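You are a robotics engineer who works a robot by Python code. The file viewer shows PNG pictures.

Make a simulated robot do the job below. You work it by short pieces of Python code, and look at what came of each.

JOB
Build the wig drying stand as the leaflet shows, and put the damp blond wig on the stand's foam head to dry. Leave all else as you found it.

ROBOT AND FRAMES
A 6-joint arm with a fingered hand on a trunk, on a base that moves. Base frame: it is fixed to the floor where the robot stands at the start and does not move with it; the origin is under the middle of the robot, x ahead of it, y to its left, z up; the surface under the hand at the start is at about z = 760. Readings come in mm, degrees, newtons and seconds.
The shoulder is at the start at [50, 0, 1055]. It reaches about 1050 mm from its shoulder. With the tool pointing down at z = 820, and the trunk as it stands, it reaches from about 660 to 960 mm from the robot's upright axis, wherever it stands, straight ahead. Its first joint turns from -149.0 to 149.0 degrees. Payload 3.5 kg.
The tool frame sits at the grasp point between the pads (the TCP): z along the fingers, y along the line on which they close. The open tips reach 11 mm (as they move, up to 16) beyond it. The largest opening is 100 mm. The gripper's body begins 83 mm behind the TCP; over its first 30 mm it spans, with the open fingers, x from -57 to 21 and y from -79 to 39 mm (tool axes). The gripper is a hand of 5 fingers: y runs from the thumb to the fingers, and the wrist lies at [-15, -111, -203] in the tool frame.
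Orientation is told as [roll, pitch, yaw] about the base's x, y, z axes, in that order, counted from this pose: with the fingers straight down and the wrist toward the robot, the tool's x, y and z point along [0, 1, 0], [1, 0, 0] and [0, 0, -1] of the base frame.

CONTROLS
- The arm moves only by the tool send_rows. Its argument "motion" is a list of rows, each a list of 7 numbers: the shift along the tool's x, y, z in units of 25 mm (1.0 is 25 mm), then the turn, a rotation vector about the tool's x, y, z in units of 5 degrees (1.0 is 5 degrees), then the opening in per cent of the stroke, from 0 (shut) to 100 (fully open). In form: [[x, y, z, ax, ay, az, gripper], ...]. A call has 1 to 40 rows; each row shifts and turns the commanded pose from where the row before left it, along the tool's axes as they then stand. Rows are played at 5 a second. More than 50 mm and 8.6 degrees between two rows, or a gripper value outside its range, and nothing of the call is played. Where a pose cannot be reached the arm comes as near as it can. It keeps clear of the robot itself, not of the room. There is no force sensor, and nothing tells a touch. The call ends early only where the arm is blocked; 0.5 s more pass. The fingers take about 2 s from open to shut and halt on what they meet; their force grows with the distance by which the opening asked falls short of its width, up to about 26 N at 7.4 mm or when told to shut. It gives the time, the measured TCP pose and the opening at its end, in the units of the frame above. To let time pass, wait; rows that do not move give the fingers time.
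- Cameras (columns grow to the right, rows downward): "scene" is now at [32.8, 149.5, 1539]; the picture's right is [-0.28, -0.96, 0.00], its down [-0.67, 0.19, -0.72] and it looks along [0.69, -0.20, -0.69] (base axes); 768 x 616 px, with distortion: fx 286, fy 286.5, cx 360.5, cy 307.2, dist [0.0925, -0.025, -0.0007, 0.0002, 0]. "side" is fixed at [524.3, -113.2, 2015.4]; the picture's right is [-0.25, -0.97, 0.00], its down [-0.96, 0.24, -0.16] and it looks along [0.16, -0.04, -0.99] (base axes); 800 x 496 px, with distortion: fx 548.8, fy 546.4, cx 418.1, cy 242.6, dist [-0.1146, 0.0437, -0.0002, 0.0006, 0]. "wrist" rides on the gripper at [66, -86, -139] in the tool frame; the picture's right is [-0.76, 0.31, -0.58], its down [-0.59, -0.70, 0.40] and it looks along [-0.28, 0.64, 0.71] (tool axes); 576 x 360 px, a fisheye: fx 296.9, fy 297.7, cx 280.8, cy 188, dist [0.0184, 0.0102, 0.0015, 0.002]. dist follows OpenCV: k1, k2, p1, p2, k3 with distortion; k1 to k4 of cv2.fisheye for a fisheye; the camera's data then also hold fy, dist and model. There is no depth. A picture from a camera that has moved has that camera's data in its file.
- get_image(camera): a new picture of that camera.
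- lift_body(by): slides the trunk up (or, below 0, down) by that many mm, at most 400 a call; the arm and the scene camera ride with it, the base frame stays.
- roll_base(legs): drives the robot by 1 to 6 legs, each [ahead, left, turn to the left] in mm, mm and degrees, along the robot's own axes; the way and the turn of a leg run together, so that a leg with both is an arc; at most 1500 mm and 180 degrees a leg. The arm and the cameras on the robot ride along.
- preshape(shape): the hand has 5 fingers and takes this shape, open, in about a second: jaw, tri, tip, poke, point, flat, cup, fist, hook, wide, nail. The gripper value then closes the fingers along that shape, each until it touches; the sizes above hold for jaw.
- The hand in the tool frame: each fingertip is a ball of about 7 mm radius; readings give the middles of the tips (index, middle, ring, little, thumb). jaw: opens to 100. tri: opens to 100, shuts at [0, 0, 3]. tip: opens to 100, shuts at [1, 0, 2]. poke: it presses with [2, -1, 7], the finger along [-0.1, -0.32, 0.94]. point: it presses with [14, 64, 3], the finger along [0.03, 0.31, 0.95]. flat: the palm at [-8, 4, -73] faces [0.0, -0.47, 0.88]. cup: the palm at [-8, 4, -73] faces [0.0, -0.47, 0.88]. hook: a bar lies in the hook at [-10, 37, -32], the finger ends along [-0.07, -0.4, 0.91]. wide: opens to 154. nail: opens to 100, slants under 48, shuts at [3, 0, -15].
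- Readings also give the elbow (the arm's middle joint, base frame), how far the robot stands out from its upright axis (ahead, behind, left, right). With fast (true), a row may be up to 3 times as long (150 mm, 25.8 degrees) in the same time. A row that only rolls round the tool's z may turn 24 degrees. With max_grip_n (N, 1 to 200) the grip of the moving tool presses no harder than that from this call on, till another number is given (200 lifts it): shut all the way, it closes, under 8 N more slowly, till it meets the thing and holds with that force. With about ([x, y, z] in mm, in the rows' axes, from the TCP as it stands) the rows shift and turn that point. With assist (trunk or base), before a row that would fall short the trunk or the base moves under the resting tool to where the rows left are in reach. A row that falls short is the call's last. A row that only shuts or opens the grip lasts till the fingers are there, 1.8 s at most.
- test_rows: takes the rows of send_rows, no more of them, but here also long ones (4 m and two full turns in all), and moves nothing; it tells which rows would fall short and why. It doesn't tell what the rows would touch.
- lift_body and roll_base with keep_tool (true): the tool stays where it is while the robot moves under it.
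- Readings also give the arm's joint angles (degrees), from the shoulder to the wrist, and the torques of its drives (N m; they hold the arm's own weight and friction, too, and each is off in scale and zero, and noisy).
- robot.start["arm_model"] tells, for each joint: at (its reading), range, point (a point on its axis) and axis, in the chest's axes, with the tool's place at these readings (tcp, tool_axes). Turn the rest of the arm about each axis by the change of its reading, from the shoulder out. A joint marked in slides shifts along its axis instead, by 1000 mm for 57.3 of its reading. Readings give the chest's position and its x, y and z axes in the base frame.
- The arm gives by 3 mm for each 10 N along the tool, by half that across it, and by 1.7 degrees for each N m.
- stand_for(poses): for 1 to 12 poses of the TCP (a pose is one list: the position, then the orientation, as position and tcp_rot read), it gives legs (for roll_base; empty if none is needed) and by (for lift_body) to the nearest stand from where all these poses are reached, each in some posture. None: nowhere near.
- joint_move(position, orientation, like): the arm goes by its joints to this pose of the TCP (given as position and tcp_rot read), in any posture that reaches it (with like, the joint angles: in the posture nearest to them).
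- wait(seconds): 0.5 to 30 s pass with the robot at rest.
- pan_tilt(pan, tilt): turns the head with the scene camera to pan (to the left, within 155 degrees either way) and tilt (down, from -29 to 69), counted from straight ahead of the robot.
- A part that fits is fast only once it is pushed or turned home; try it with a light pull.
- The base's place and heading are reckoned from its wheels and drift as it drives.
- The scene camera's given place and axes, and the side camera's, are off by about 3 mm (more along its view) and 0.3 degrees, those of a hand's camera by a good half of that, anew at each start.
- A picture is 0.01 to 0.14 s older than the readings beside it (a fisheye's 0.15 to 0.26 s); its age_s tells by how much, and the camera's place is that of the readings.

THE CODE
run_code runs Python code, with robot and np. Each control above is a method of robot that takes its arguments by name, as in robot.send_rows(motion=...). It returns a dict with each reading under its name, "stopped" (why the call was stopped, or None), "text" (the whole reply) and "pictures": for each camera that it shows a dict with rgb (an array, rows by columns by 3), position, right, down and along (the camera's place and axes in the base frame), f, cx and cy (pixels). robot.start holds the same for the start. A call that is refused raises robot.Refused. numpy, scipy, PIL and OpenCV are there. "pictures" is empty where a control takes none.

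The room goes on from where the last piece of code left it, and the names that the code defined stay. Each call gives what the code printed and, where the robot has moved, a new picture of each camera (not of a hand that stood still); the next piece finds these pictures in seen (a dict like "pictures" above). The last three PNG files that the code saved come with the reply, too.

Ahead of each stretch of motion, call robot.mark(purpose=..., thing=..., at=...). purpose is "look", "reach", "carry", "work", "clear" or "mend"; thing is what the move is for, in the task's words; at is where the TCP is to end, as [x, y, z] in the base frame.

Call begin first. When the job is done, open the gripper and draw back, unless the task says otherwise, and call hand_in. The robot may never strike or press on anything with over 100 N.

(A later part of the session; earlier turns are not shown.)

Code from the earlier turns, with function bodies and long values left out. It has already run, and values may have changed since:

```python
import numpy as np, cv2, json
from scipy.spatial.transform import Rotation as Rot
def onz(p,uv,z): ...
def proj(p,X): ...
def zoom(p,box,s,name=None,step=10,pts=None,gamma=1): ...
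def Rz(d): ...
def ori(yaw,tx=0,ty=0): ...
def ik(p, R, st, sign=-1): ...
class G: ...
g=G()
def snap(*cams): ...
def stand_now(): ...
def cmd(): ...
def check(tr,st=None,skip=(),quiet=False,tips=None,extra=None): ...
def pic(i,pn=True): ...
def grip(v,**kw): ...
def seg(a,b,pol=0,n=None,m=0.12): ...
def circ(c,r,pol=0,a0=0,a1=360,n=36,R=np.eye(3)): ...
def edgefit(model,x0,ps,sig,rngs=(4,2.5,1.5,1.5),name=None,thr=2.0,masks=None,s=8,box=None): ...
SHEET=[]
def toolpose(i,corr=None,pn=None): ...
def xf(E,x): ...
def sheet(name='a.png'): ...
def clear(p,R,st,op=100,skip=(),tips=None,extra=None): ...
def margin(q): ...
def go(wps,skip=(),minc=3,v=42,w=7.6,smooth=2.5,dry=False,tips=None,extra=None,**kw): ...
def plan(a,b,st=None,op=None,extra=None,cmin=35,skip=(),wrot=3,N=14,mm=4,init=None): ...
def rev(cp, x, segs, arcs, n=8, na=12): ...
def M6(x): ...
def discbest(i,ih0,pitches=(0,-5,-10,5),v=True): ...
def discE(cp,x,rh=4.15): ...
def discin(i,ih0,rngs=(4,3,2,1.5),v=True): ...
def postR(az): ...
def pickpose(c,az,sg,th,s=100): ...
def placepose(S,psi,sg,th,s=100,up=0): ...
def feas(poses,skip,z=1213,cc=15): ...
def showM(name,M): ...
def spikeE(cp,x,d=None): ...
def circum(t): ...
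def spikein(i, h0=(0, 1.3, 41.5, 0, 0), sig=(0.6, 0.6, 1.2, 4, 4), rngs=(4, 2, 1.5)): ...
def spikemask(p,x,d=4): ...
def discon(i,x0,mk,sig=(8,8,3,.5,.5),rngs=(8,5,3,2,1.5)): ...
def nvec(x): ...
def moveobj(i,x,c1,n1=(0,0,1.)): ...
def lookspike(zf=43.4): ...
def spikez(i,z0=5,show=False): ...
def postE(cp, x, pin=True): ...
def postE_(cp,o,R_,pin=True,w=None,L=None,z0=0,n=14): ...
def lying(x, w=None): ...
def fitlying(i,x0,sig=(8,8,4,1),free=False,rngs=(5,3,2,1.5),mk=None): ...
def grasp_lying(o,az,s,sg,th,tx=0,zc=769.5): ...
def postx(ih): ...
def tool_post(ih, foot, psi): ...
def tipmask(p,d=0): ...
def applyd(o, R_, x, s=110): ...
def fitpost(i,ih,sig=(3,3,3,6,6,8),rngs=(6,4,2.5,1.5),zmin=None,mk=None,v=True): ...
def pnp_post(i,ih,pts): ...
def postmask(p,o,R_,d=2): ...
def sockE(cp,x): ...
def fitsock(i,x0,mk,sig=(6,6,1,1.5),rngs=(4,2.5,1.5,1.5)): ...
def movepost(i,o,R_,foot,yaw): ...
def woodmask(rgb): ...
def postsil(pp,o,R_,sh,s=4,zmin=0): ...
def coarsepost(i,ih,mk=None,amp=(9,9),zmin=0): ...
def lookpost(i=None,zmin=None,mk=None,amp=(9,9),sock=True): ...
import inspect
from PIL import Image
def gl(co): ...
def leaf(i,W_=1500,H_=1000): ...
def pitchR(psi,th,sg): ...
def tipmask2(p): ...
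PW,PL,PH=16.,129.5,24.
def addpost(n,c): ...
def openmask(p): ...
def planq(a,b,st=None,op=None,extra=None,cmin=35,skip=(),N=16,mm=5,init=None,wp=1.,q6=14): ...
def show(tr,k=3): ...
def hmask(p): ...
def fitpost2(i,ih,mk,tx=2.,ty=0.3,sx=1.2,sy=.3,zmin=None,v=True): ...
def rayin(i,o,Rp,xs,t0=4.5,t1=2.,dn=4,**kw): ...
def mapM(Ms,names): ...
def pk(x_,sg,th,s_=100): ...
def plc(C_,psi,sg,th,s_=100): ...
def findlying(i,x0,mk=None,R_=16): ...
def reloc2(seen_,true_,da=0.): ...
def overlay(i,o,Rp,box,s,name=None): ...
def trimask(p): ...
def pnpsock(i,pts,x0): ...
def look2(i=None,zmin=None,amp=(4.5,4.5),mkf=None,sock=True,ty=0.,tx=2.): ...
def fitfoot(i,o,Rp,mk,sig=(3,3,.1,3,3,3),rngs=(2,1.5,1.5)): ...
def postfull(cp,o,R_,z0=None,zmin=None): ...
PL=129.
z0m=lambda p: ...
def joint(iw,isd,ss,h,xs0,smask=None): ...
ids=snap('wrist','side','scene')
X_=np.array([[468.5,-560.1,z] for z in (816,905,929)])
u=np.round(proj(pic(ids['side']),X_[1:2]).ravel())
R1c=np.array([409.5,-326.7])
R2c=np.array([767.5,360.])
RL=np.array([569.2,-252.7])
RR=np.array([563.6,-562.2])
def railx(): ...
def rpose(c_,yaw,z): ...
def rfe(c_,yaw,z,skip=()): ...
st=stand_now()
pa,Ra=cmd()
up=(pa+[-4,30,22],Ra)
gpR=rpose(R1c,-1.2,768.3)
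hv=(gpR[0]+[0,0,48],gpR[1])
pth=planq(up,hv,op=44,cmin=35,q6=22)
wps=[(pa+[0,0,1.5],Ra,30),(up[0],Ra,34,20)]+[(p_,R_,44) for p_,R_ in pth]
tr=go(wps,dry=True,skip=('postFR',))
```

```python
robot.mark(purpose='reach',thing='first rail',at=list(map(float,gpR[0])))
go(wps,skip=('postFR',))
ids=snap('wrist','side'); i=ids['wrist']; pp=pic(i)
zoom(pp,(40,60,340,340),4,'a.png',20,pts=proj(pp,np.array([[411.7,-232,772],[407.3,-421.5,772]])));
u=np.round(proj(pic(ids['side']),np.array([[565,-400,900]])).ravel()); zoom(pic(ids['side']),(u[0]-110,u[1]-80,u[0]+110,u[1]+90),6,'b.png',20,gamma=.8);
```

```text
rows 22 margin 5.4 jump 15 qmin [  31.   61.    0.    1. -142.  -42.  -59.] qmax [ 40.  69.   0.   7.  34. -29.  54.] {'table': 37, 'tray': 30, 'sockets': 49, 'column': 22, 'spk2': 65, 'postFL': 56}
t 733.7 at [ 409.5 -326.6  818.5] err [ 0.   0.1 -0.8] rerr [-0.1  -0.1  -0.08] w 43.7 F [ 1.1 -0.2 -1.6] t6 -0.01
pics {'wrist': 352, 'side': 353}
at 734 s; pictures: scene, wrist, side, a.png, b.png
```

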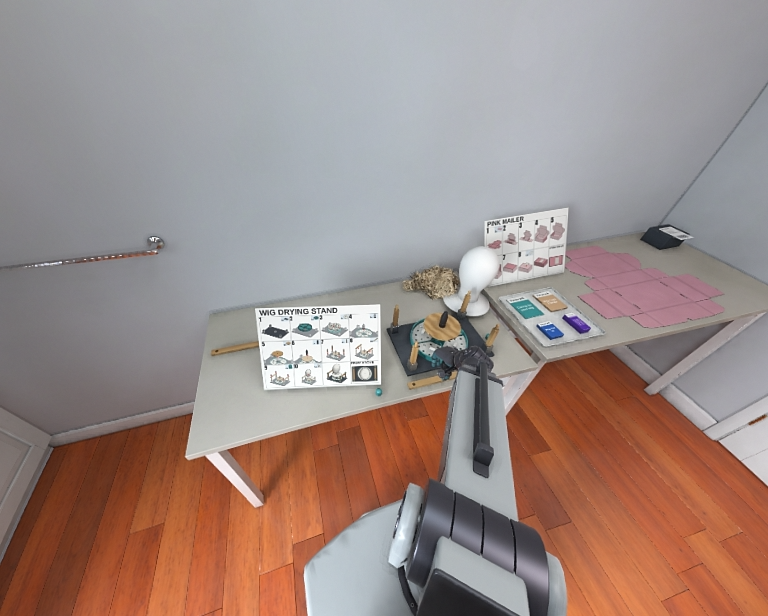

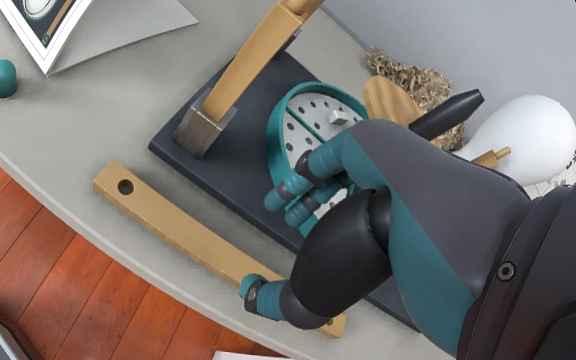

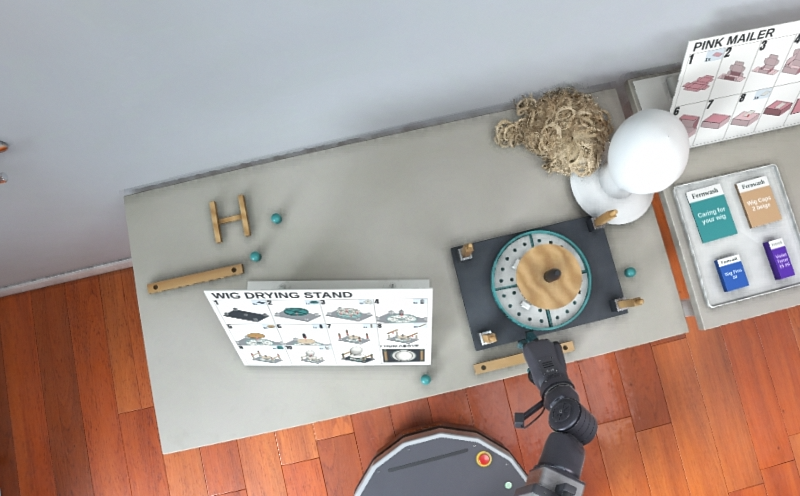

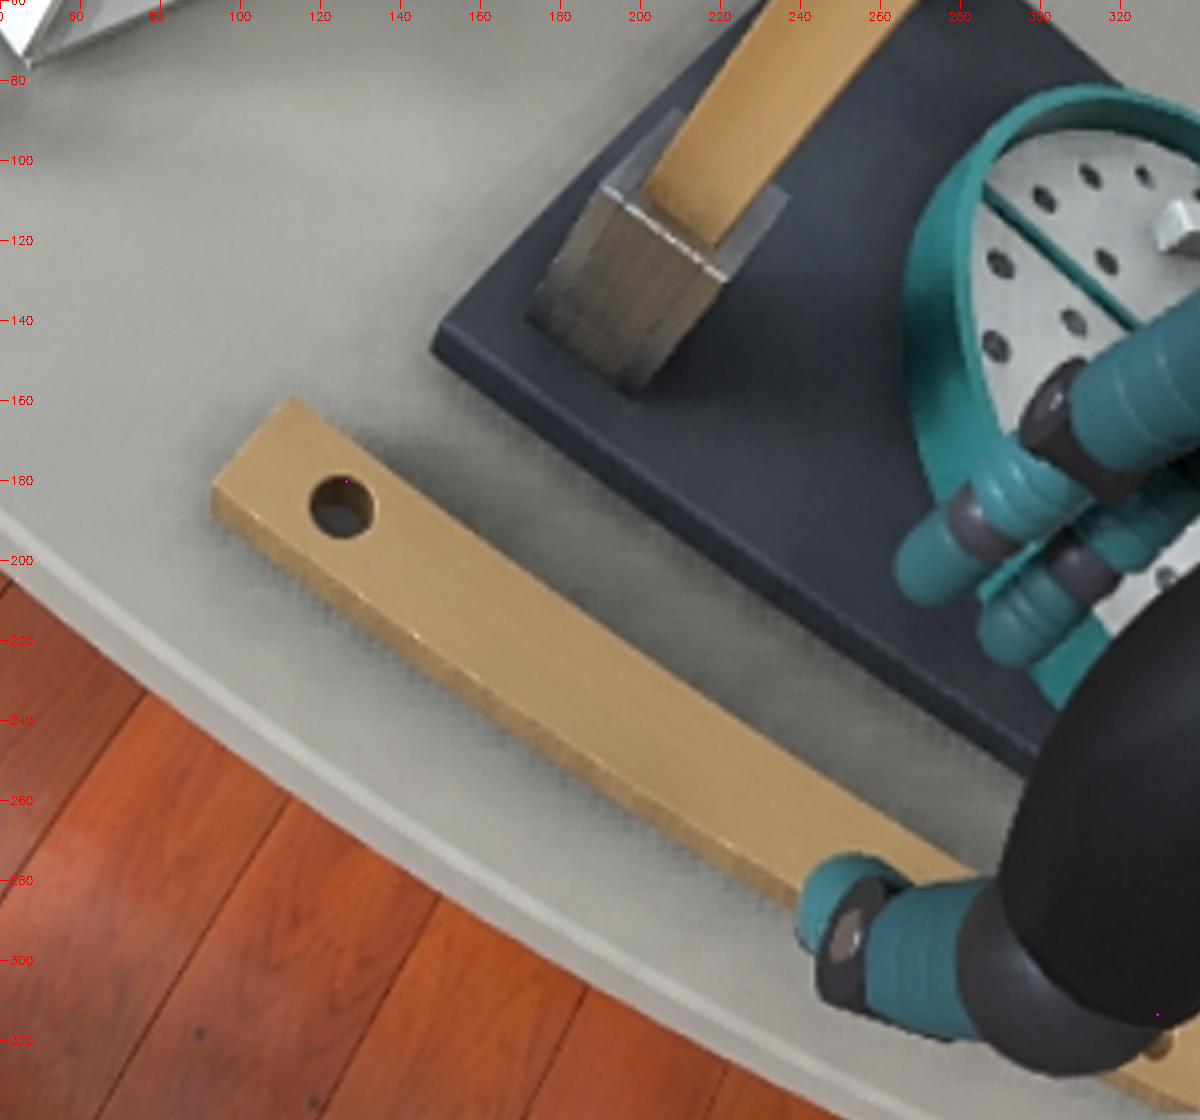

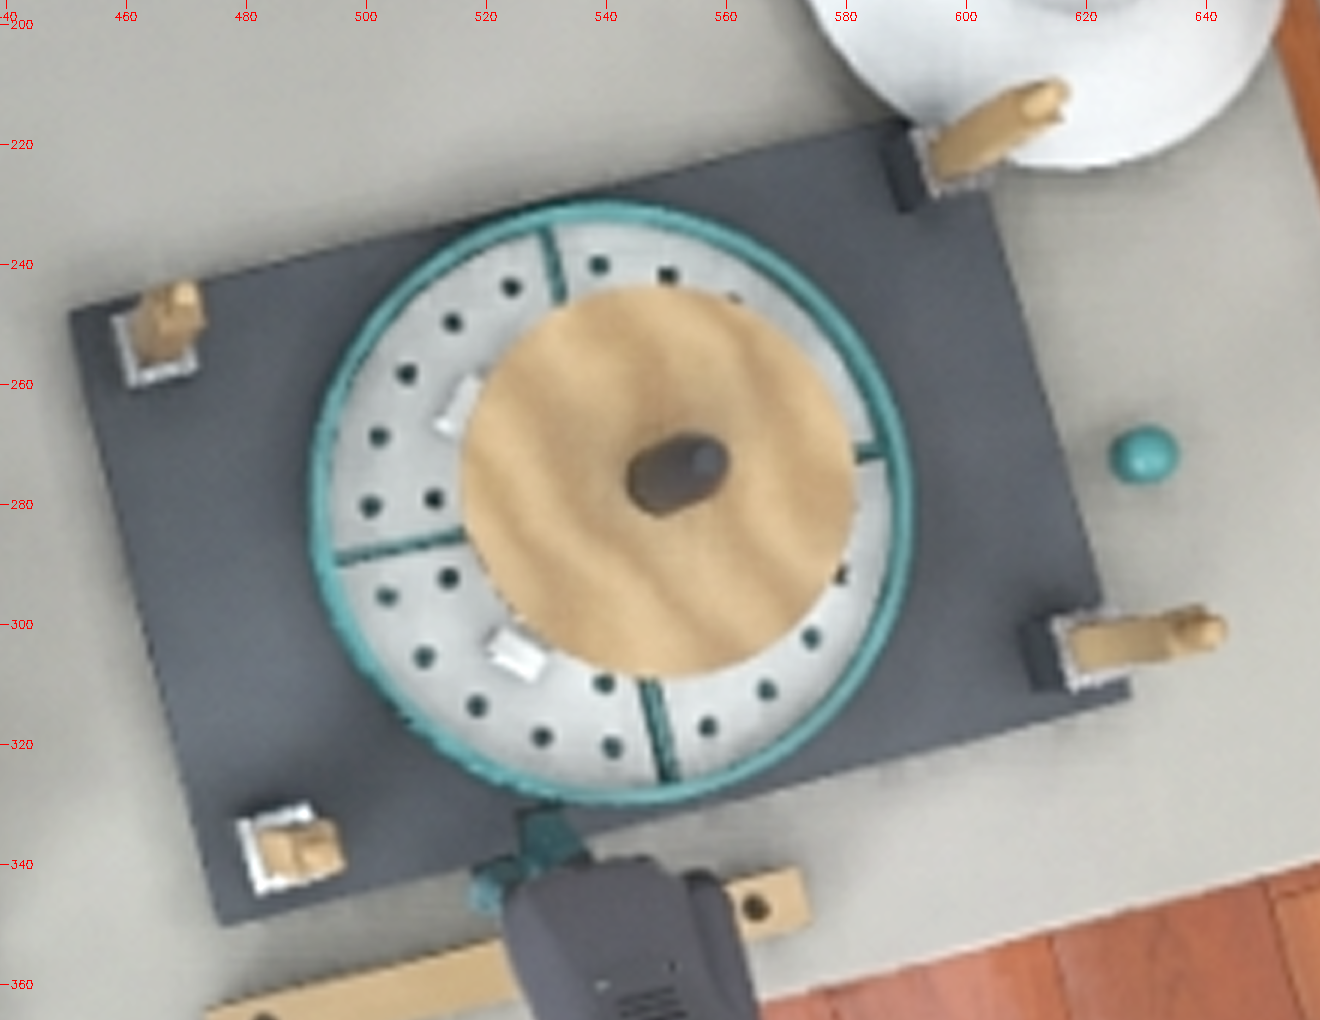

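```python
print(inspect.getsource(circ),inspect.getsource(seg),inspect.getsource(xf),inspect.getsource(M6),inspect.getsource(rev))
RD=[230.,24.,12.,5.5,95.]
def railE(v,D):
    L,W,T_,r,hs=D; E=[]; a_,b_=L/2,W/2
    for s in (1,-1):
        E.append(seg((-a_,s*b_,0),(a_,s*b_,0),0,44,m=.02)); E.append(seg((s*a_,-b_,0),(s*a_,b_,0),0,8,m=.1))
        if s*v[1]>b_+3: E.append(seg((-a_,s*b_,-T_),(a_,s*b_,-T_),0,44,m=.02))
        if s*v[0]>a_+3: E.append(seg((s*a_,-b_,-T_),(s*a_,b_,-T_),0,8,m=.1))
        E.append(circ((s*hs,0,0),r,-1,n=20))
    return np.vstack(E)
def fitrail(ps,o,Rr,mks,sig=(4,4,1,.3,.3,2),free=False,rngs=(3,2,1.5,1.5)):
    vs=[Rr.T@(np.array(p_['position'])-o) for p_ in ps]
    def pose(x): return o+Rr@x[:3],Rr@Rot.from_rotvec(np.radians(x[3:6])).as_matrix()
    def model(x,k):
        E=railE(vs[k],np.array(RD)+(np.r_[x[6:],0] if free else 0)); o2,R2=pose(x); return np.c_[E[:,:3]@R2.T+o2,E[:,3:6]@R2.T,E[:,6]]
    x=edgefit(model,np.zeros(10 if free else 6),ps,np.r_[sig,3,1,1,1] if free else sig,rngs=rngs,box=800,masks=mks,thr=1.5); o2,R2=pose(x)
    print('rail',o2.round(2),'yaw %.2f pitch %.2f roll %.2f'%(np.degrees(np.arctan2(R2[1,0],R2[0,0])),np.degrees(R2[2,0]),np.degrees(R2[2,1])),'n',g.fit['n'],'rms %.2f'%g.fit['rms'],g.fit['sd'].round(2),(np.array(RD[:4])+x[6:]).round(2) if free else ''); return o2,R2
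h0=onz(pp,(125.4,186.6),772.3); h1=onz(pp,(329,320.5),772.3); print(h0,h1,np.linalg.norm(h0-h1))
SHEET.clear(); o=(h0+h1)/2; Rr=Rz(np.degrees(np.arctan2(*(h0-h1)[[1,0]])))
def hmask3(p):
    m=openmask(p); m[:,:235]=0; m[:115]=0; return m
o,Rr=fitrail([pp],o,Rr,[hmask3(pp)],free=True,sig=(4,4,3,.1,.1,2)); sheet('b.png')
```

```text
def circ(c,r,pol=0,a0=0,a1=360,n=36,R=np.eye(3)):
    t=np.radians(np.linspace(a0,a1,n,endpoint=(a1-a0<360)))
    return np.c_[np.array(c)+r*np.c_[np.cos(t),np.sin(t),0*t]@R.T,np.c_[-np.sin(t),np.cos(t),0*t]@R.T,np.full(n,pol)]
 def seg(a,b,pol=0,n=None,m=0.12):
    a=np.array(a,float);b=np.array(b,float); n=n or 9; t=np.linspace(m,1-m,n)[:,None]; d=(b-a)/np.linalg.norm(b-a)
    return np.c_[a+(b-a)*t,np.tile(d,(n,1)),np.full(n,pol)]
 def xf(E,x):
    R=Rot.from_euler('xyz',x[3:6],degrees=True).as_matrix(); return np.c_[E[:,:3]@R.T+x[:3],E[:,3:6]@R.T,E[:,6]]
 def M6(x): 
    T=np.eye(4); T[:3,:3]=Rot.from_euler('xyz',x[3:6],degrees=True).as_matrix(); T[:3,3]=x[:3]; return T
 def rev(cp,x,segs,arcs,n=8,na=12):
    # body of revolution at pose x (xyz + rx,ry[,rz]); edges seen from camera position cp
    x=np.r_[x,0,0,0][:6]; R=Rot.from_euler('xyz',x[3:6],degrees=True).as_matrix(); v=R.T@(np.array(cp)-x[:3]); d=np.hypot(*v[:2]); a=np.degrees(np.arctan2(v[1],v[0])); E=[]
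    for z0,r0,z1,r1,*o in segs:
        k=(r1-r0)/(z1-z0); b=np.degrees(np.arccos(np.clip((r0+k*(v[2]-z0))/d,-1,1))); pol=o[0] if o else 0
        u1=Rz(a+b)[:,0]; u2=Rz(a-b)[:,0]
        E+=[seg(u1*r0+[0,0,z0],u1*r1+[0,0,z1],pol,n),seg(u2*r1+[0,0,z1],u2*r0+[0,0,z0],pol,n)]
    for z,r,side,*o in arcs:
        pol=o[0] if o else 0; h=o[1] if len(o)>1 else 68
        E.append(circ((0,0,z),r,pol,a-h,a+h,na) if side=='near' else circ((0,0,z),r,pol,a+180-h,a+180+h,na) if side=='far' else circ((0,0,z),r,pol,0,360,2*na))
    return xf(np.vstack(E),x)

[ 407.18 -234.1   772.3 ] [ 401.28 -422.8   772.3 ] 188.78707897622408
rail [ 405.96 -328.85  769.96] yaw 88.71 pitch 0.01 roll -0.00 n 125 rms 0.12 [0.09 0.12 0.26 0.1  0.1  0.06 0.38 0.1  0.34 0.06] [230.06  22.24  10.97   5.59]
at 734 s; pictures: b.png
```

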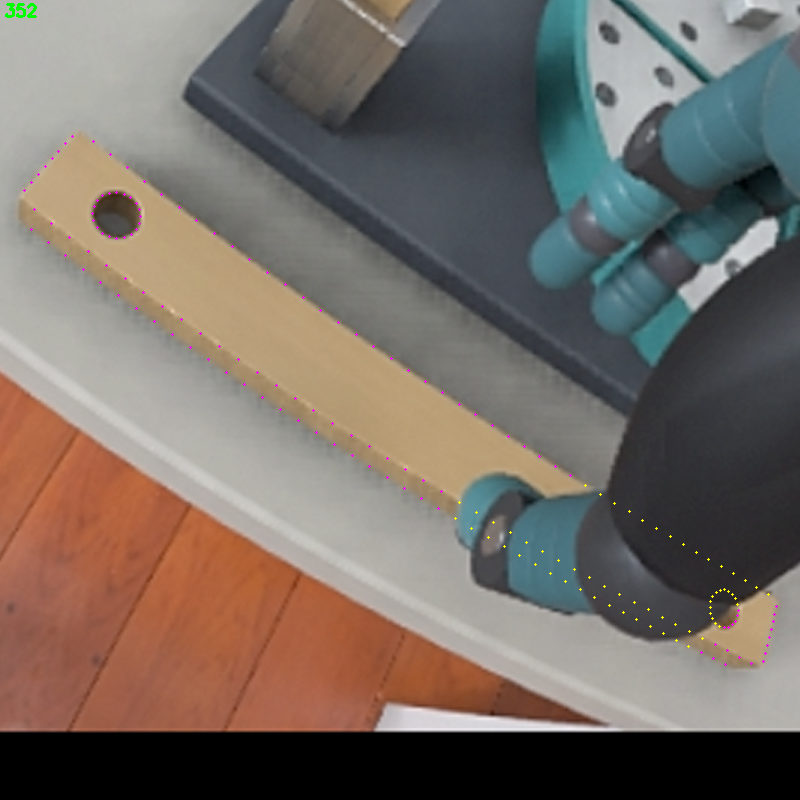

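```python
RD=[230.,22.2,11.3,5.55,95.]
oR,RrR=o.copy(),Rr.copy(); Rg=ori(-1.3,0,0); tgt=np.array([o[0]+0.3,o[1]-0.4,771.7]); g.hold=0
go([(tgt+[0,0,14],Rg,42,14),(tgt,Rg,32,7)],skip=('table',),smooth=1.5)
g.hold=1; grip(0,max_grip_n=12)
i=snap('wrist')['wrist']; pp=pic(i); SHEET.clear()
o,Rr=fitrail([pp],oR,RrR,[trimask(pp)],sig=(4,4,2,.5,.5,2),rngs=(4,3,2,1.5,1.5)); sheet('b.png')
T,R=toolpose(i); g.ihr=(R.T@(o-T),R.T@Rr); print(g.ihr,((np.array(g.last['fingertips'])-g.ihr[0])@g.ihr[1]).round(1))
```

```text
rows 6 margin 6.8 jump 1 qmin [ 40.  63.   0.   1.  34. -42. -64.] qmax [ 40.  67.   0.   2.  37. -38. -59.] {'tray': 22, 'sockets': 50, 'column': 60, 'postFL': 56}
t 735.4 at [ 405.6 -328.9  771.1] err [-0.7  0.3 -0.6] rerr [-0.1  -0.1   0.02] w 35.5 F [ 1.9 -0.3 -3.9] t6 0.05
t 736.7 at [ 405.6 -328.9  771.2] err [-0.7  0.3 -0.5] rerr [-0.1  -0.1   0.02] w 18.8 F [ 0.7  0.1 -1.8] t6 -0.03
  tips [[9.5, 15.1, 4.1], [-7.9, 16.2, 3.8], [-23.1, -16.9, -42.1], [-32.9, -16.0, -49.9], [0.3, -18.0, 2.6]]
pics {'wrist': 354}
rail [ 403.85 -329.71  769.21] yaw 89.22 pitch -0.05 roll 0.06 n 136 rms 0.20 [0.13 0.13 0.21 0.3  0.17 0.1 ] 
(array([-0.81, -1.69,  1.99]), array([[ 1.  , -0.01, -0.  ],
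       [-0.01, -1.  ,  0.  ],
       [-0.  , -0.  , -1.  ]])) [[ 10.2 -16.9  -2.1]
 [ -7.2 -17.8  -1.8]
 [-22.1  15.5  44.1]
 [-31.9  14.7  51.9]
 [  1.3  16.3  -0.7]]
at 737 s; pictures: scene, wrist, side, b.png
```

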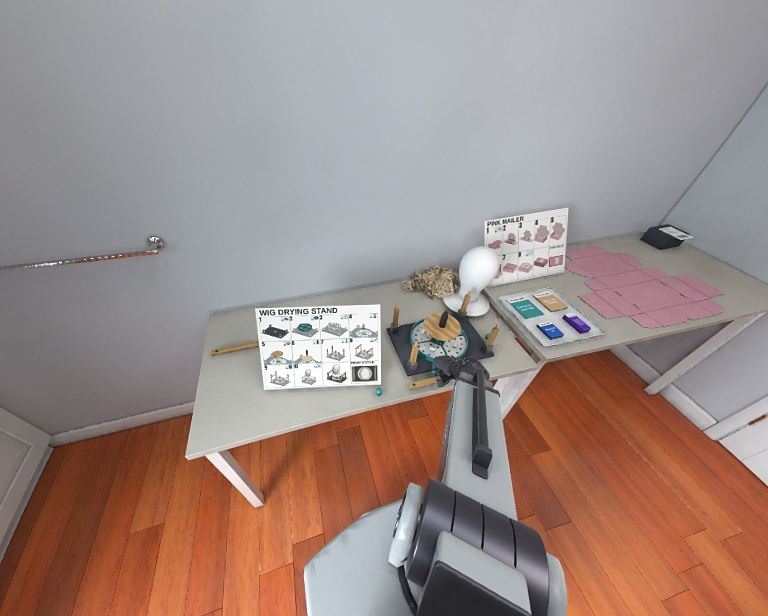

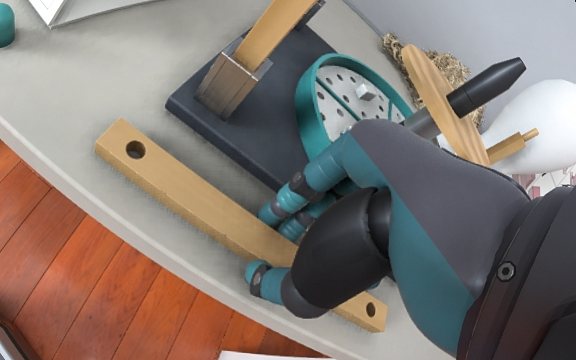

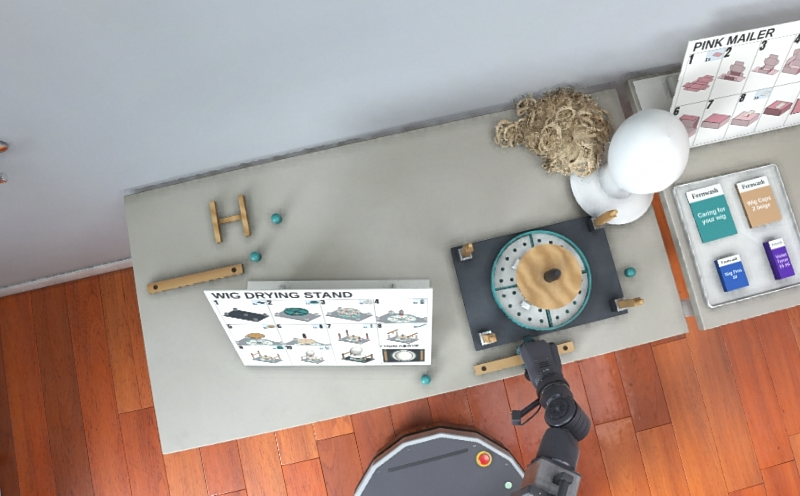

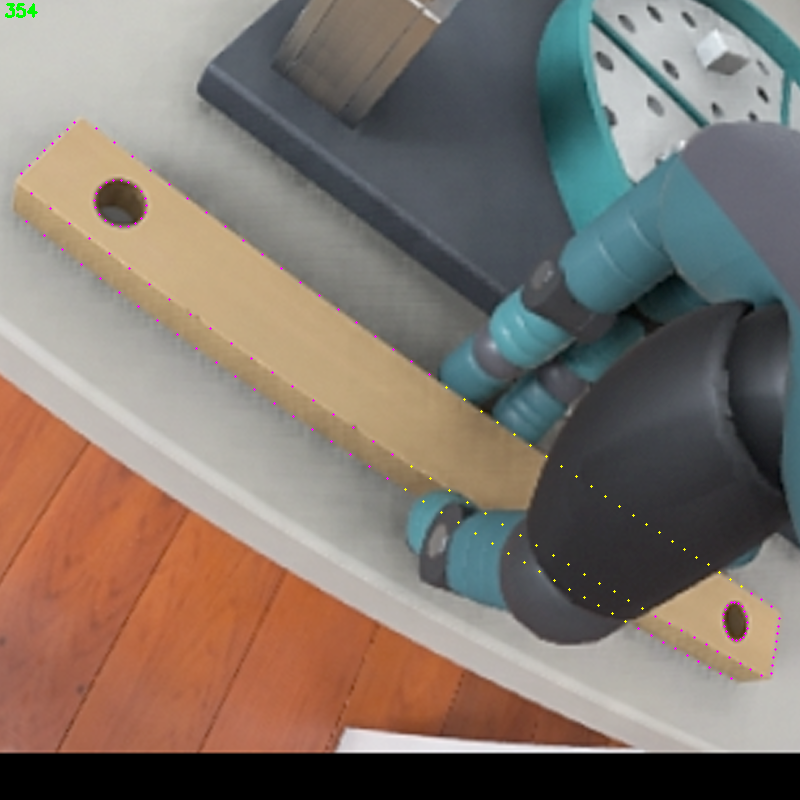

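```python
def tool_rail(ih,c_,yaw): R_=Rz(yaw+1e-9)@ih[1].T; return np.array(c_,float)-R_@ih[0],R_
def railex(ih): return np.array([np.r_[ih[0]+ih[1]@[x_,0,-5.5],11.] for x_ in np.linspace(-106,106,11)])
ex=railex(g.ihr); pa,Ra=cmd(); hv=tool_rail(g.ihr,(563.6,-562.2,948),-1); hv2=(hv[0]+[0,0,22],hv[1]); up=(pa+[-3,0,45],Ra)
pth=plan(up,hv2,op=24,extra=ex,cmin=35,N=18); wps=[(up[0],Ra,0,18)]+[(p_,R_,0) for p_,R_ in pth]+[(hv[0],hv[1],0,12)]
g.hold=2; tr=go(wps,dry=True,extra=ex,skip=('table',),w=6.5); show(tr,2); check(tr[3:-4],extra=ex);
```

```text
plan cost 0.4 viol 0.0 [-38.  -9.  70.  -5. -10. -18.  -4.  -3.   0.   3.  -3.   1.  -0.   1.   1.]
rows 23 margin 6.0 jump 11 qmin [ 34.  63.   0.   1. -34. -68. -63.] qmax [ 44.  89.   0.  15.  37. -39.  66.] {'head': 42, 'tray': 26, 'sockets': 34, 'column': 58, 'spk2': 34, 'postFL': 34, 'postBR': 4, 'postFR': 4}
[[406, -329, 775], [404, -331, 803], [403, -362, 844], [411, -406, 889], [431, -434, 933], [455, -458, 970], [480, -483, 993], [509, -514, 998], [545, -548, 983], [564, -564, 960], [564, -564, 950], [564, -564, 950]]
[[37, -39, -63], [35, -41, -61], [31, -42, -51], [22, -43, -33], [11, -45, -12], [-1, -49, 9], [-12, -54, 28], [-22, -59, 44], [-30, -66, 59], [-34, -68, 66], [-34, -67, 66], [-34, -67, 66]]
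rows 16 margin 6.0 jump 11 qmin [ 34.  68.   0.   1. -34. -68. -57.] qmax [ 44.  89.   0.  15.  33. -42.  66.] {'table': 43, 'head': 43, 'tray': 47, 'sockets': 34, 'column': 58, 'spk2': 34, 'postFL': 34, 'postBR': 13, 'postFR': 13}
at 737 s; pictures: none, as the robot has not moved
```

```python
robot.mark(purpose='carry',thing='first rail onto the right posts',at=list(map(float,hv[0]-[0,0,31])))
go(wps,extra=ex,skip=('table',),w=6.5)
ids=snap('wrist','side'); i=ids['wrist']; pp=pic(i); SHEET.clear(); T,R=toolpose(i)
o,Rr=fitrail([pp],T+R@g.ihr[0],R@g.ihr[1],[trimask(pp)],sig=(3,3,3,3,3,3),rngs=(4,3,2,1.5,1.5)); sheet('b.png')
X_=np.array([[c_[0],c_[1],z] for c_ in ((658.7,-564),(468.5,-560.5)) for z in (816,905,929)])
Image.fromarray(np.hstack([zoom(pp,(90,110,190,240),7,None,10,pts=proj(pp,X_),gamma=.8),zoom(pp,(310,270,410,400),7,None,10,pts=proj(pp,X_),gamma=.8)])).save('a.png')
```

```text
rows 23 margin 6.0 jump 11 qmin [ 34.  63.   0.   1. -34. -68. -63.] qmax [ 44.  89.   0.  15.  37. -39.  66.] {'head': 42, 'tray': 26, 'sockets': 34, 'column': 58, 'spk2': 34, 'postFL': 34, 'postBR': 4, 'postFR': 4}
t 741.4 at [ 565.3 -562.6  949.4] err [ 0.9  1.3 -0.6] rerr [-0.03  0.05 -0.08] w 15.6 F [-0.1  0.2 -0.1] t6 -0.02
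pics {'wrist': 355, 'side': 356}
rail [ 564.01 -560.96  947.84] yaw 0.04 pitch -0.88 roll 1.65 n 130 rms 0.25 [0.13 0.1  0.18 0.38 0.15 0.09]
at 741 s; pictures: scene, wrist, side, b.png, a.png
```

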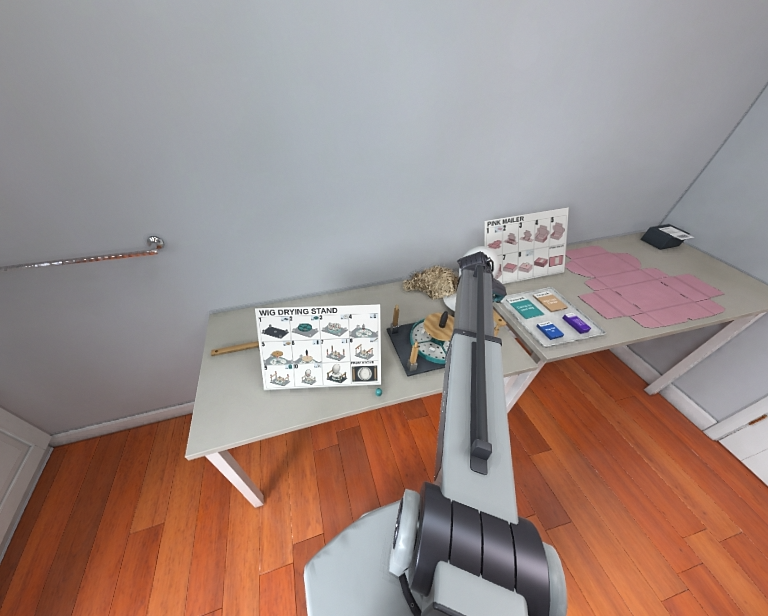

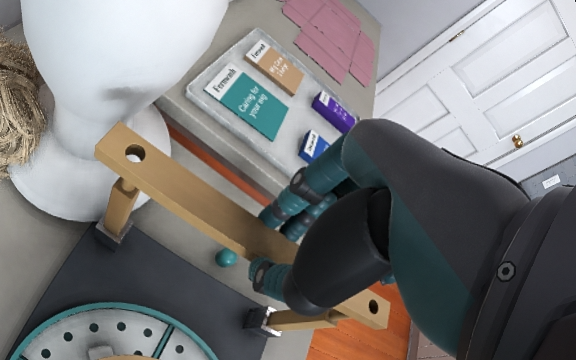

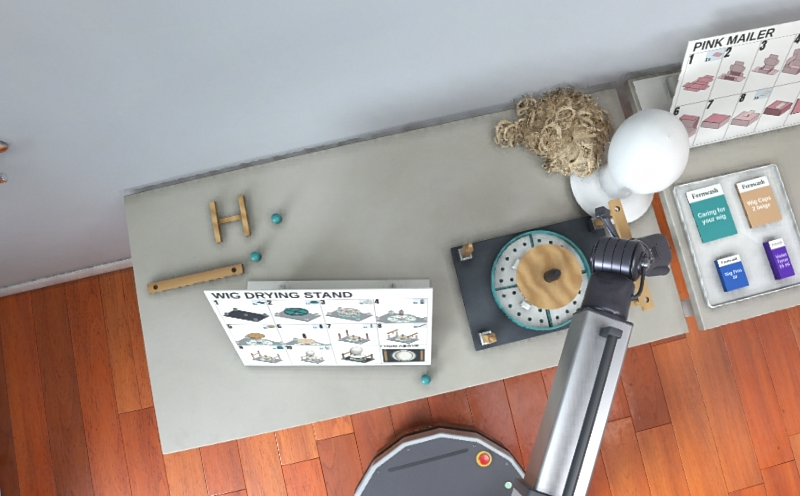

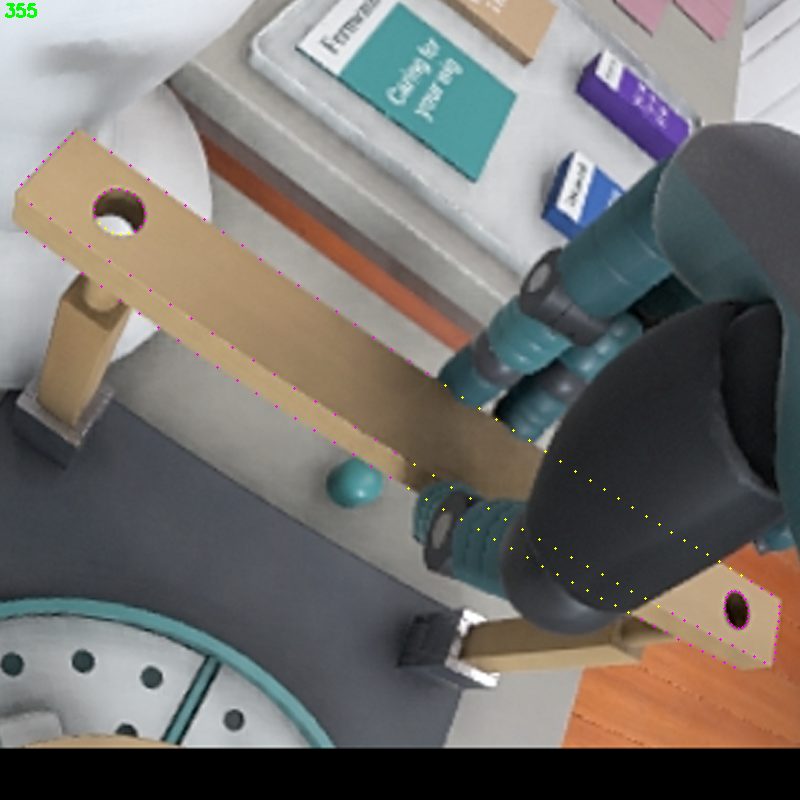

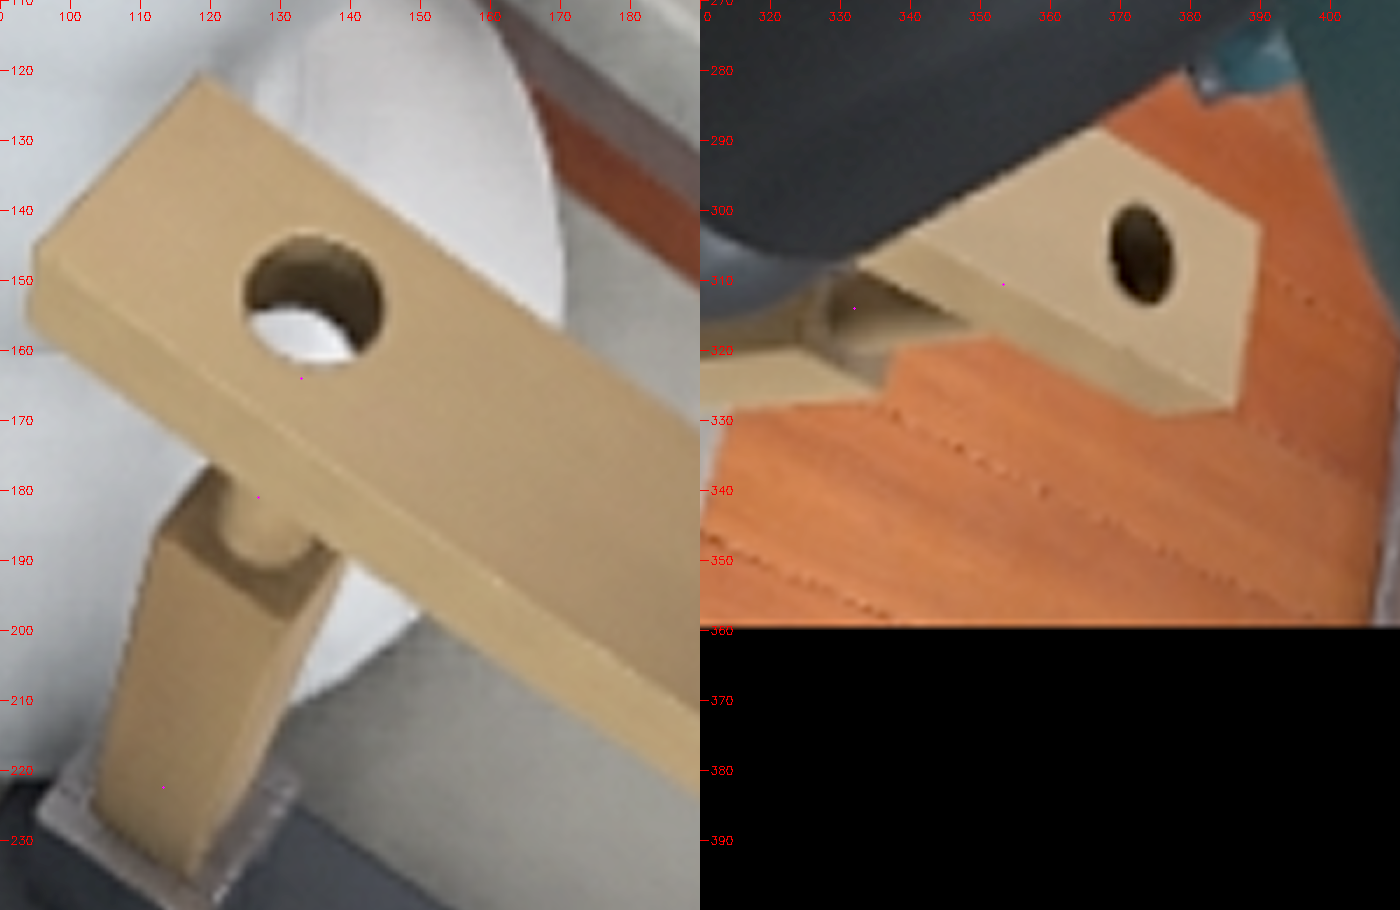

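```python
def railmask(pp,o,Rr,d=2):
    X=o+np.array([[x_,b_*RD[1]/2,z] for x_ in np.linspace(-115,115,24) for b_ in (1,-1) for z in (0,-RD[2])])@Rr.T; u=proj(pp,X).reshape(24,4,2); m=np.zeros(pp['rgb'].shape[:2],np.uint8)
    for k in range(23): cv2.fillConvexPoly(m,cv2.convexHull(np.round(u[k:k+2].reshape(-1,2)*16).astype(np.int32)),1,8,4)
    return cv2.dilate(m,np.ones((2*d+1,2*d+1),np.uint8))
def fitpair(i,c_,yaw,mk,rngs=(4,2.5,1.5,1.5)):
    pp=pic(i); cp=np.array(pp['position']); Rb=Rz(yaw+1e-9); S=[np.r_[c_,816.]+Rb@[s*95,0,0] for s in (1,-1)]
    EP=[postfull(cp,S_-[0,0,40],Rb,zmin=42)-[0,0,40,0,0,0,0] for S_ in S]; ES=[sockE(cp,np.r_[S_,yaw]) for S_ in S]; ES=[np.c_[(E[:,:3]-S_)@Rb,E[:,3:6]@Rb,E[:,6]] for E,S_ in zip(ES,S)]
    ES=[np.r_[E[:32],E[60:]] for E in ES]
    for k in (0,1):
        m=postmask(pp,S[k]-[0,0,-1],Rb,2); u=np.round(proj(pp,S[k]+ES[k][:,:3]@Rb.T)).astype(int); ES[k]=ES[k][m[np.clip(u[:,1],0,359),np.clip(u[:,0],0,575)]==0]
    def parts(x):
        R2=Rz(yaw+x[3]+1e-9); out=[]
        for k,s in enumerate((1,-1)):
            S_=np.r_[c_,816.]+x[:3]+R2@[s*95,0,0]; Q=Rot.from_rotvec(np.radians([x[4+2*k],x[5+2*k],0])).as_matrix()@R2; out.append((S_,R2,S_+[0,0,-20]+Q[:,2]*(20+x[8]),Q))
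        return out
    def model(x,k_):
        E=[]
        for k,(S_,R2,o2,Q) in enumerate(parts(x)): E+=[np.c_[ES[k][:,:3]@R2.T+S_,ES[k][:,3:6]@R2.T,ES[k][:,6]],np.c_[EP[k][:,:3]@Q.T+o2,EP[k][:,3:6]@Q.T,EP[k][:,6]]]
        return np.vstack(E)
    x=edgefit(model,np.zeros(9),[pp],(4,4,3,1,.7,.7,.7,.7,1),rngs=rngs,box=800,masks=[mk],thr=1.5)
    pins=np.array([o2+Q[:,2]*(PL-40+PH) for S_,R2,o2,Q in parts(x)]); print('pair',x.round(2),'rms %.2f'%g.fit['rms'],g.fit['n'],'sd',g.fit['sd'].round(2),'pins',pins.round(1).tolist()); return pins
def holes(o,Rr): return np.array([o+Rr@[s*95,0,-RD[2]] for s in (1,-1)])
SHEET.clear(); pins=fitpair(i,(563.6,-562.2),-1,trimask(pp)|railmask(pp,o,Rr)); sheet('b.png'); print('hole - pin',(holes(o,Rr)-pins).round(2))
for nm,u in (('BR',(615.2,210.8)),('FR',(641.2,300.7))): print(nm,onz(pic(353),u,929).round(1))
for nm,u in (('BR',(618,209.6)),('FR',(645.4,300.8))): print(nm,onz(pic(356),u,948).round(1))
zoom(pic(356),(595,190,665,320),8,'a.png',10);
```

```text
pair [-1.42 -0.19 -0.65  0.19 -0.03 -0.03 -0.16 -0.23 -0.47] rms 0.39 198 sd [0.09 0.1  0.29 0.05 0.18 0.09 0.18 0.36 0.79] pins [[657.1, -563.7, 927.9], [466.7, -560.7, 927.9]]
hole - pin [[ 1.73  3.1   7.21]
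 [ 2.19 -0.02 10.13]]
BR [ 658.6 -563.4  929. ]
FR [ 468.9 -559.3  929. ]
BR [ 657.1 -561.9  948. ]
FR [ 467.4 -559.6  948. ]
at 741 s; pictures: b.png, a.png
```

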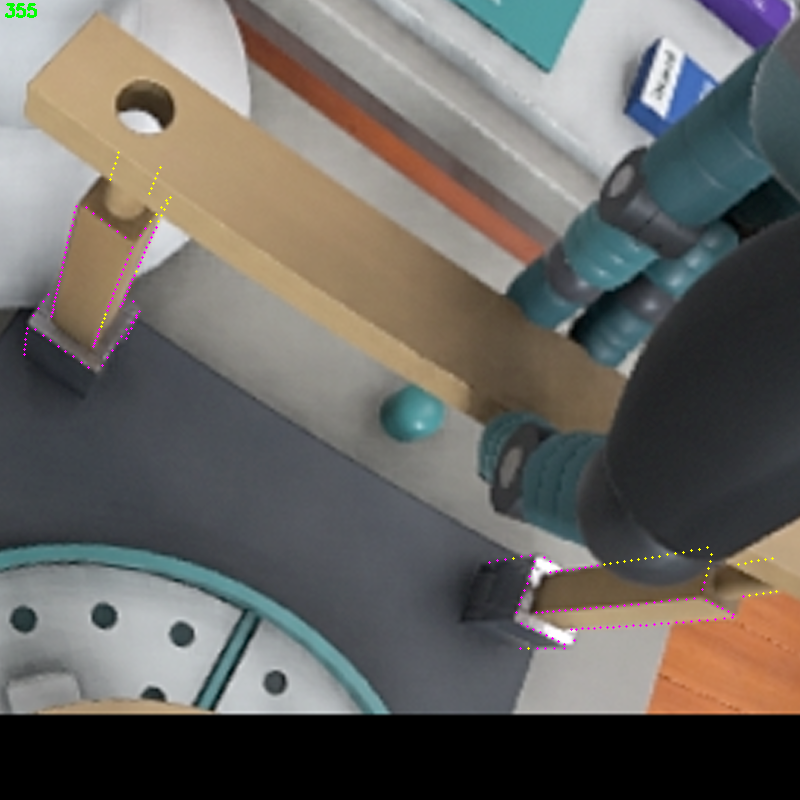

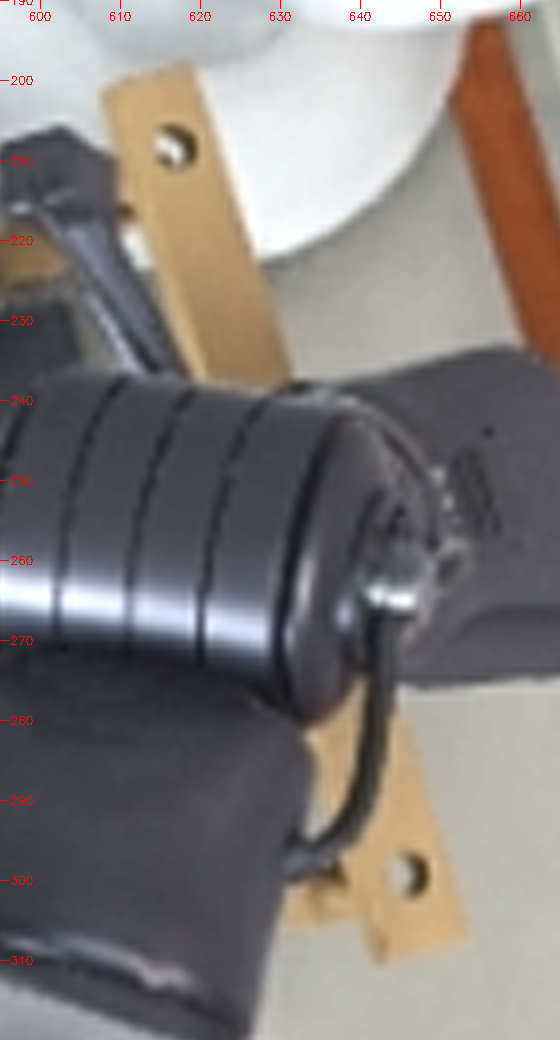

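```python
def moverail(i,o,Rr,pins,hgt):
    p,R=cmd(); T,Rm=toolpose(i); d=pins[0]-pins[1]; Q=Rz(np.degrees(np.arctan2(d[1],d[0])))@Rr.T; v=o-T; tg=pins.mean(0)+[0,0,RD[2]+hgt]
    return p+(tg-o)+v-Q@v,Q@R
g.ihr=(R.T@(o-T),R.T@Rr); pb,Rb=moverail(i,o,Rr,pins,0); g.hold=2; print(pb-cmd()[0])
go([(pb+[0,0,4],Rb,0,3),(pb+[0,0,-9],Rb,0,3)],skip=('postBR','postFR'),smooth=1,w=2)
ids=snap('wrist'); i=ids['wrist']; pp=pic(i); SHEET.clear(); T,R=toolpose(i)
o,Rr=fitrail([pp],T+R@g.ihr[0],R@g.ihr[1],[trimask(pp)],sig=(3,3,3,3,3,3),rngs=(4,3,2,1.5,1.5)); print('hole - pin',(holes(o,Rr)-pins).round(2))
Image.fromarray(np.hstack([zoom(pp,(90,110,190,240),7,None,10,gamma=.8),zoom(pp,(310,270,410,400),7,None,10,gamma=.8)])).save('a.png')
```

```text
[-2.18 -1.19 -8.6 ]
rows 10 margin 26.3 jump 1 qmin [ 34.  84.   0.  14. -36. -67.  67.] qmax [ 34.  85.   0.  14. -34. -65.  69.] {}
t 743.5 at [ 562.3 -564.9  933.4] err [0.1 0.2 1. ] rerr [-0.    0.07  0.26] w 15.4 F [-0.1  0.  -0.4] t6 -0.01
pics {'wrist': 357}
rail [ 561.72 -561.6   931.12] yaw -0.41 pitch 0.20 roll -0.32 n 135 rms 0.28 [0.14 0.11 0.18 0.41 0.15 0.1 ] 
hole - pin [[-0.33  1.31 -7.72]
 [ 0.11 -0.3  -8.38]]
at 744 s; pictures: scene, wrist, side, a.png
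```

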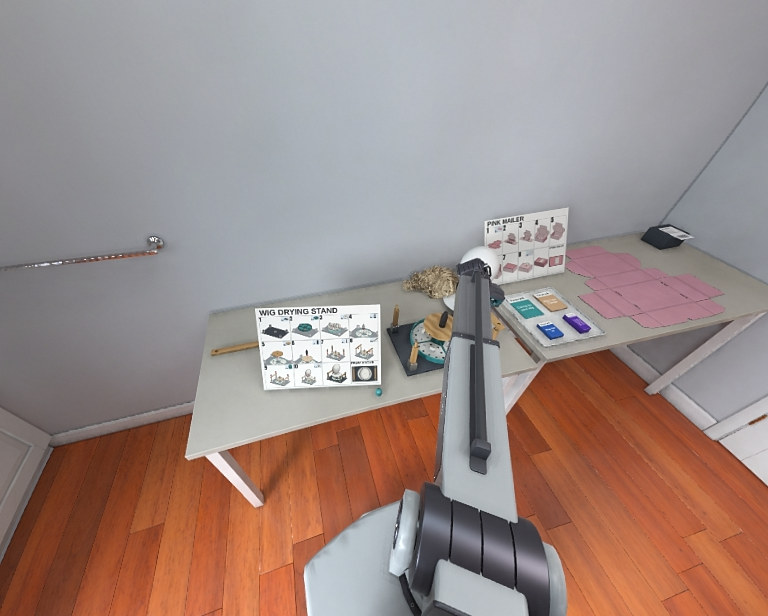

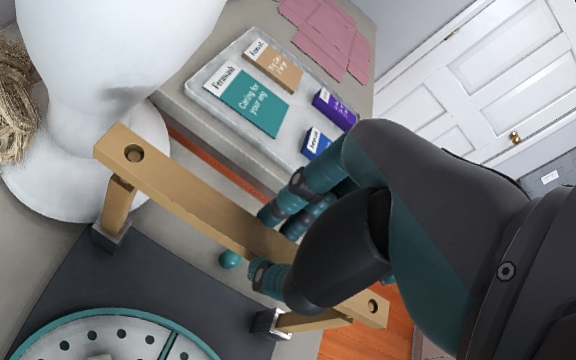

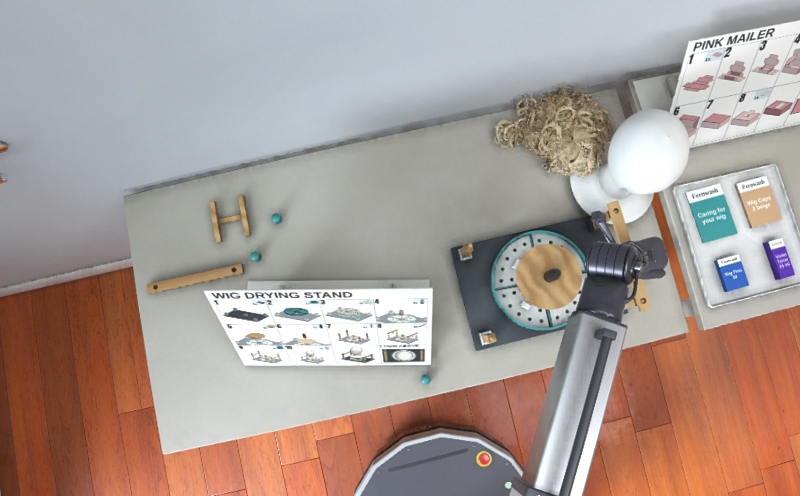

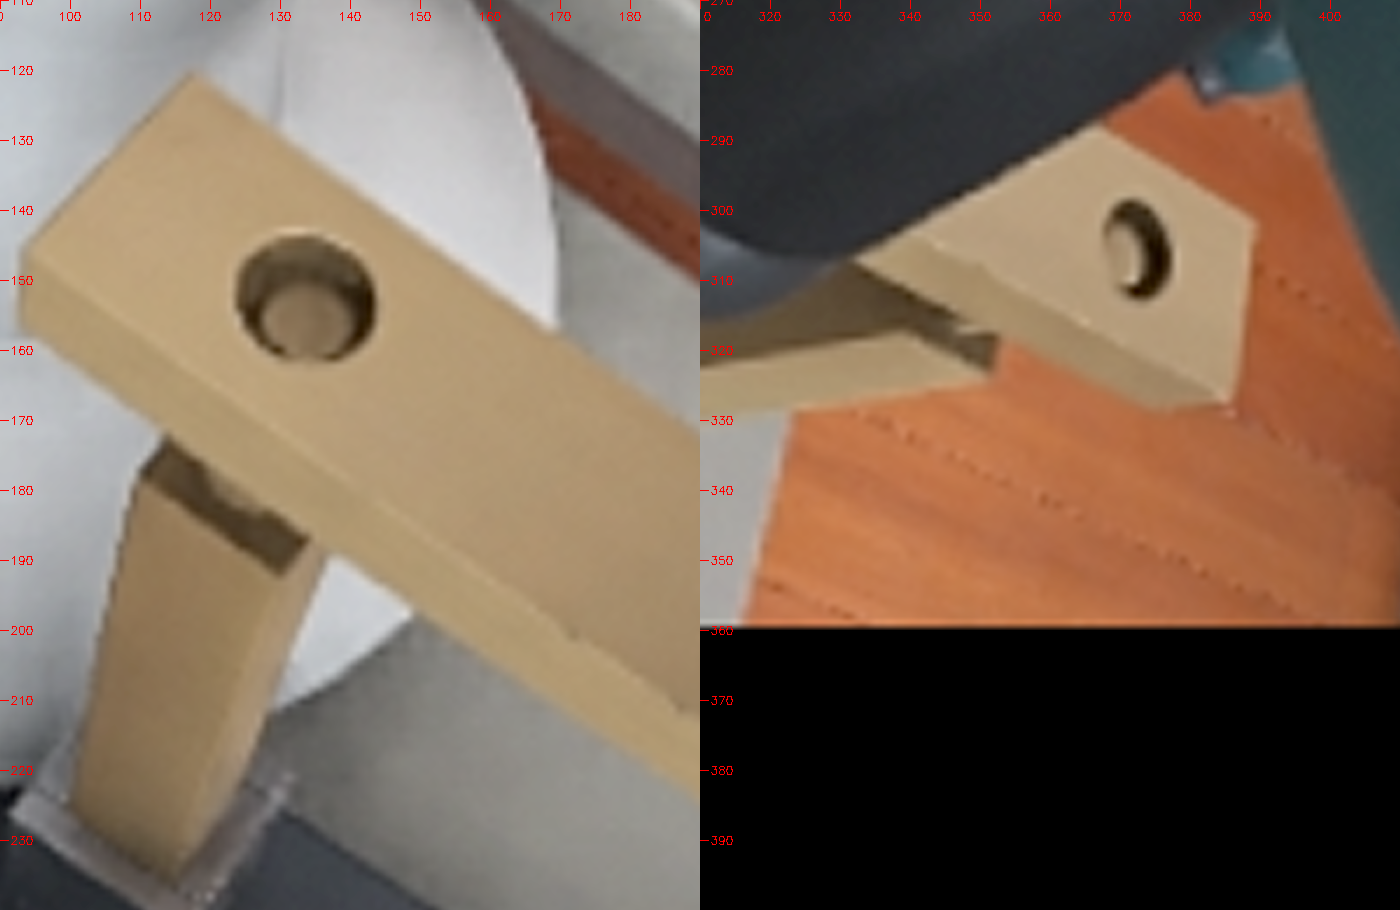

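```python
pa,Ra=cmd(); g.hold=1
go([(pa+[0,0,-14],Ra,0,5),(pa+[0,0,-21],Ra,0,3.5)],skip=('postBR','postFR'),smooth=0)
ids=snap('wrist'); i=ids['wrist']; pp=pic(i); SHEET.clear(); T,R=toolpose(i); print(g.last['fingertips'])
o,Rr=fitrail([pp],T+R@g.ihr[0],R@g.ihr[1],[trimask(pp)],sig=(3,3,3,3,3,3),rngs=(4,3,2,1.5,1.5)); print('hole - pin',(holes(o,Rr)-pins).round(2))
Image.fromarray(np.hstack([zoom(pp,(90,110,190,240),7,None,10,gamma=.8),zoom(pp,(310,270,410,400),7,None,10,gamma=.8)])).save('a.png')
```

```text
rows 6 margin 26.1 jump 0 qmin [ 34.  82.   0.  14. -36. -65.  69.] qmax [ 34.  83.   0.  15. -36. -64.  70.] {}
t 745.0 at [ 562. -564.  915.] err [-0.2  1.   3.6] rerr [-0.12 -0.22  0.37] w 16.8 F [ 0.3  1.3 11.9] t6 -0.1
pics {'wrist': 358}
[[8.4, 14.8, 4.1], [-9.1, 14.8, 3.0], [-23.1, -18.5, -54.6], [-32.2, -16.7, -62.0], [0.1, -18.4, 2.9]]
rail [ 563.44 -561.88  917.27] yaw -0.60 pitch 0.00 roll 1.07 n 126 rms 0.38 [0.18 0.12 0.19 0.46 0.18 0.11] 
hole - pin [[  1.34   0.99 -21.9 ]
 [  1.79   0.02 -21.91]]
at 745 s; pictures: scene, wrist, side, a.png
```

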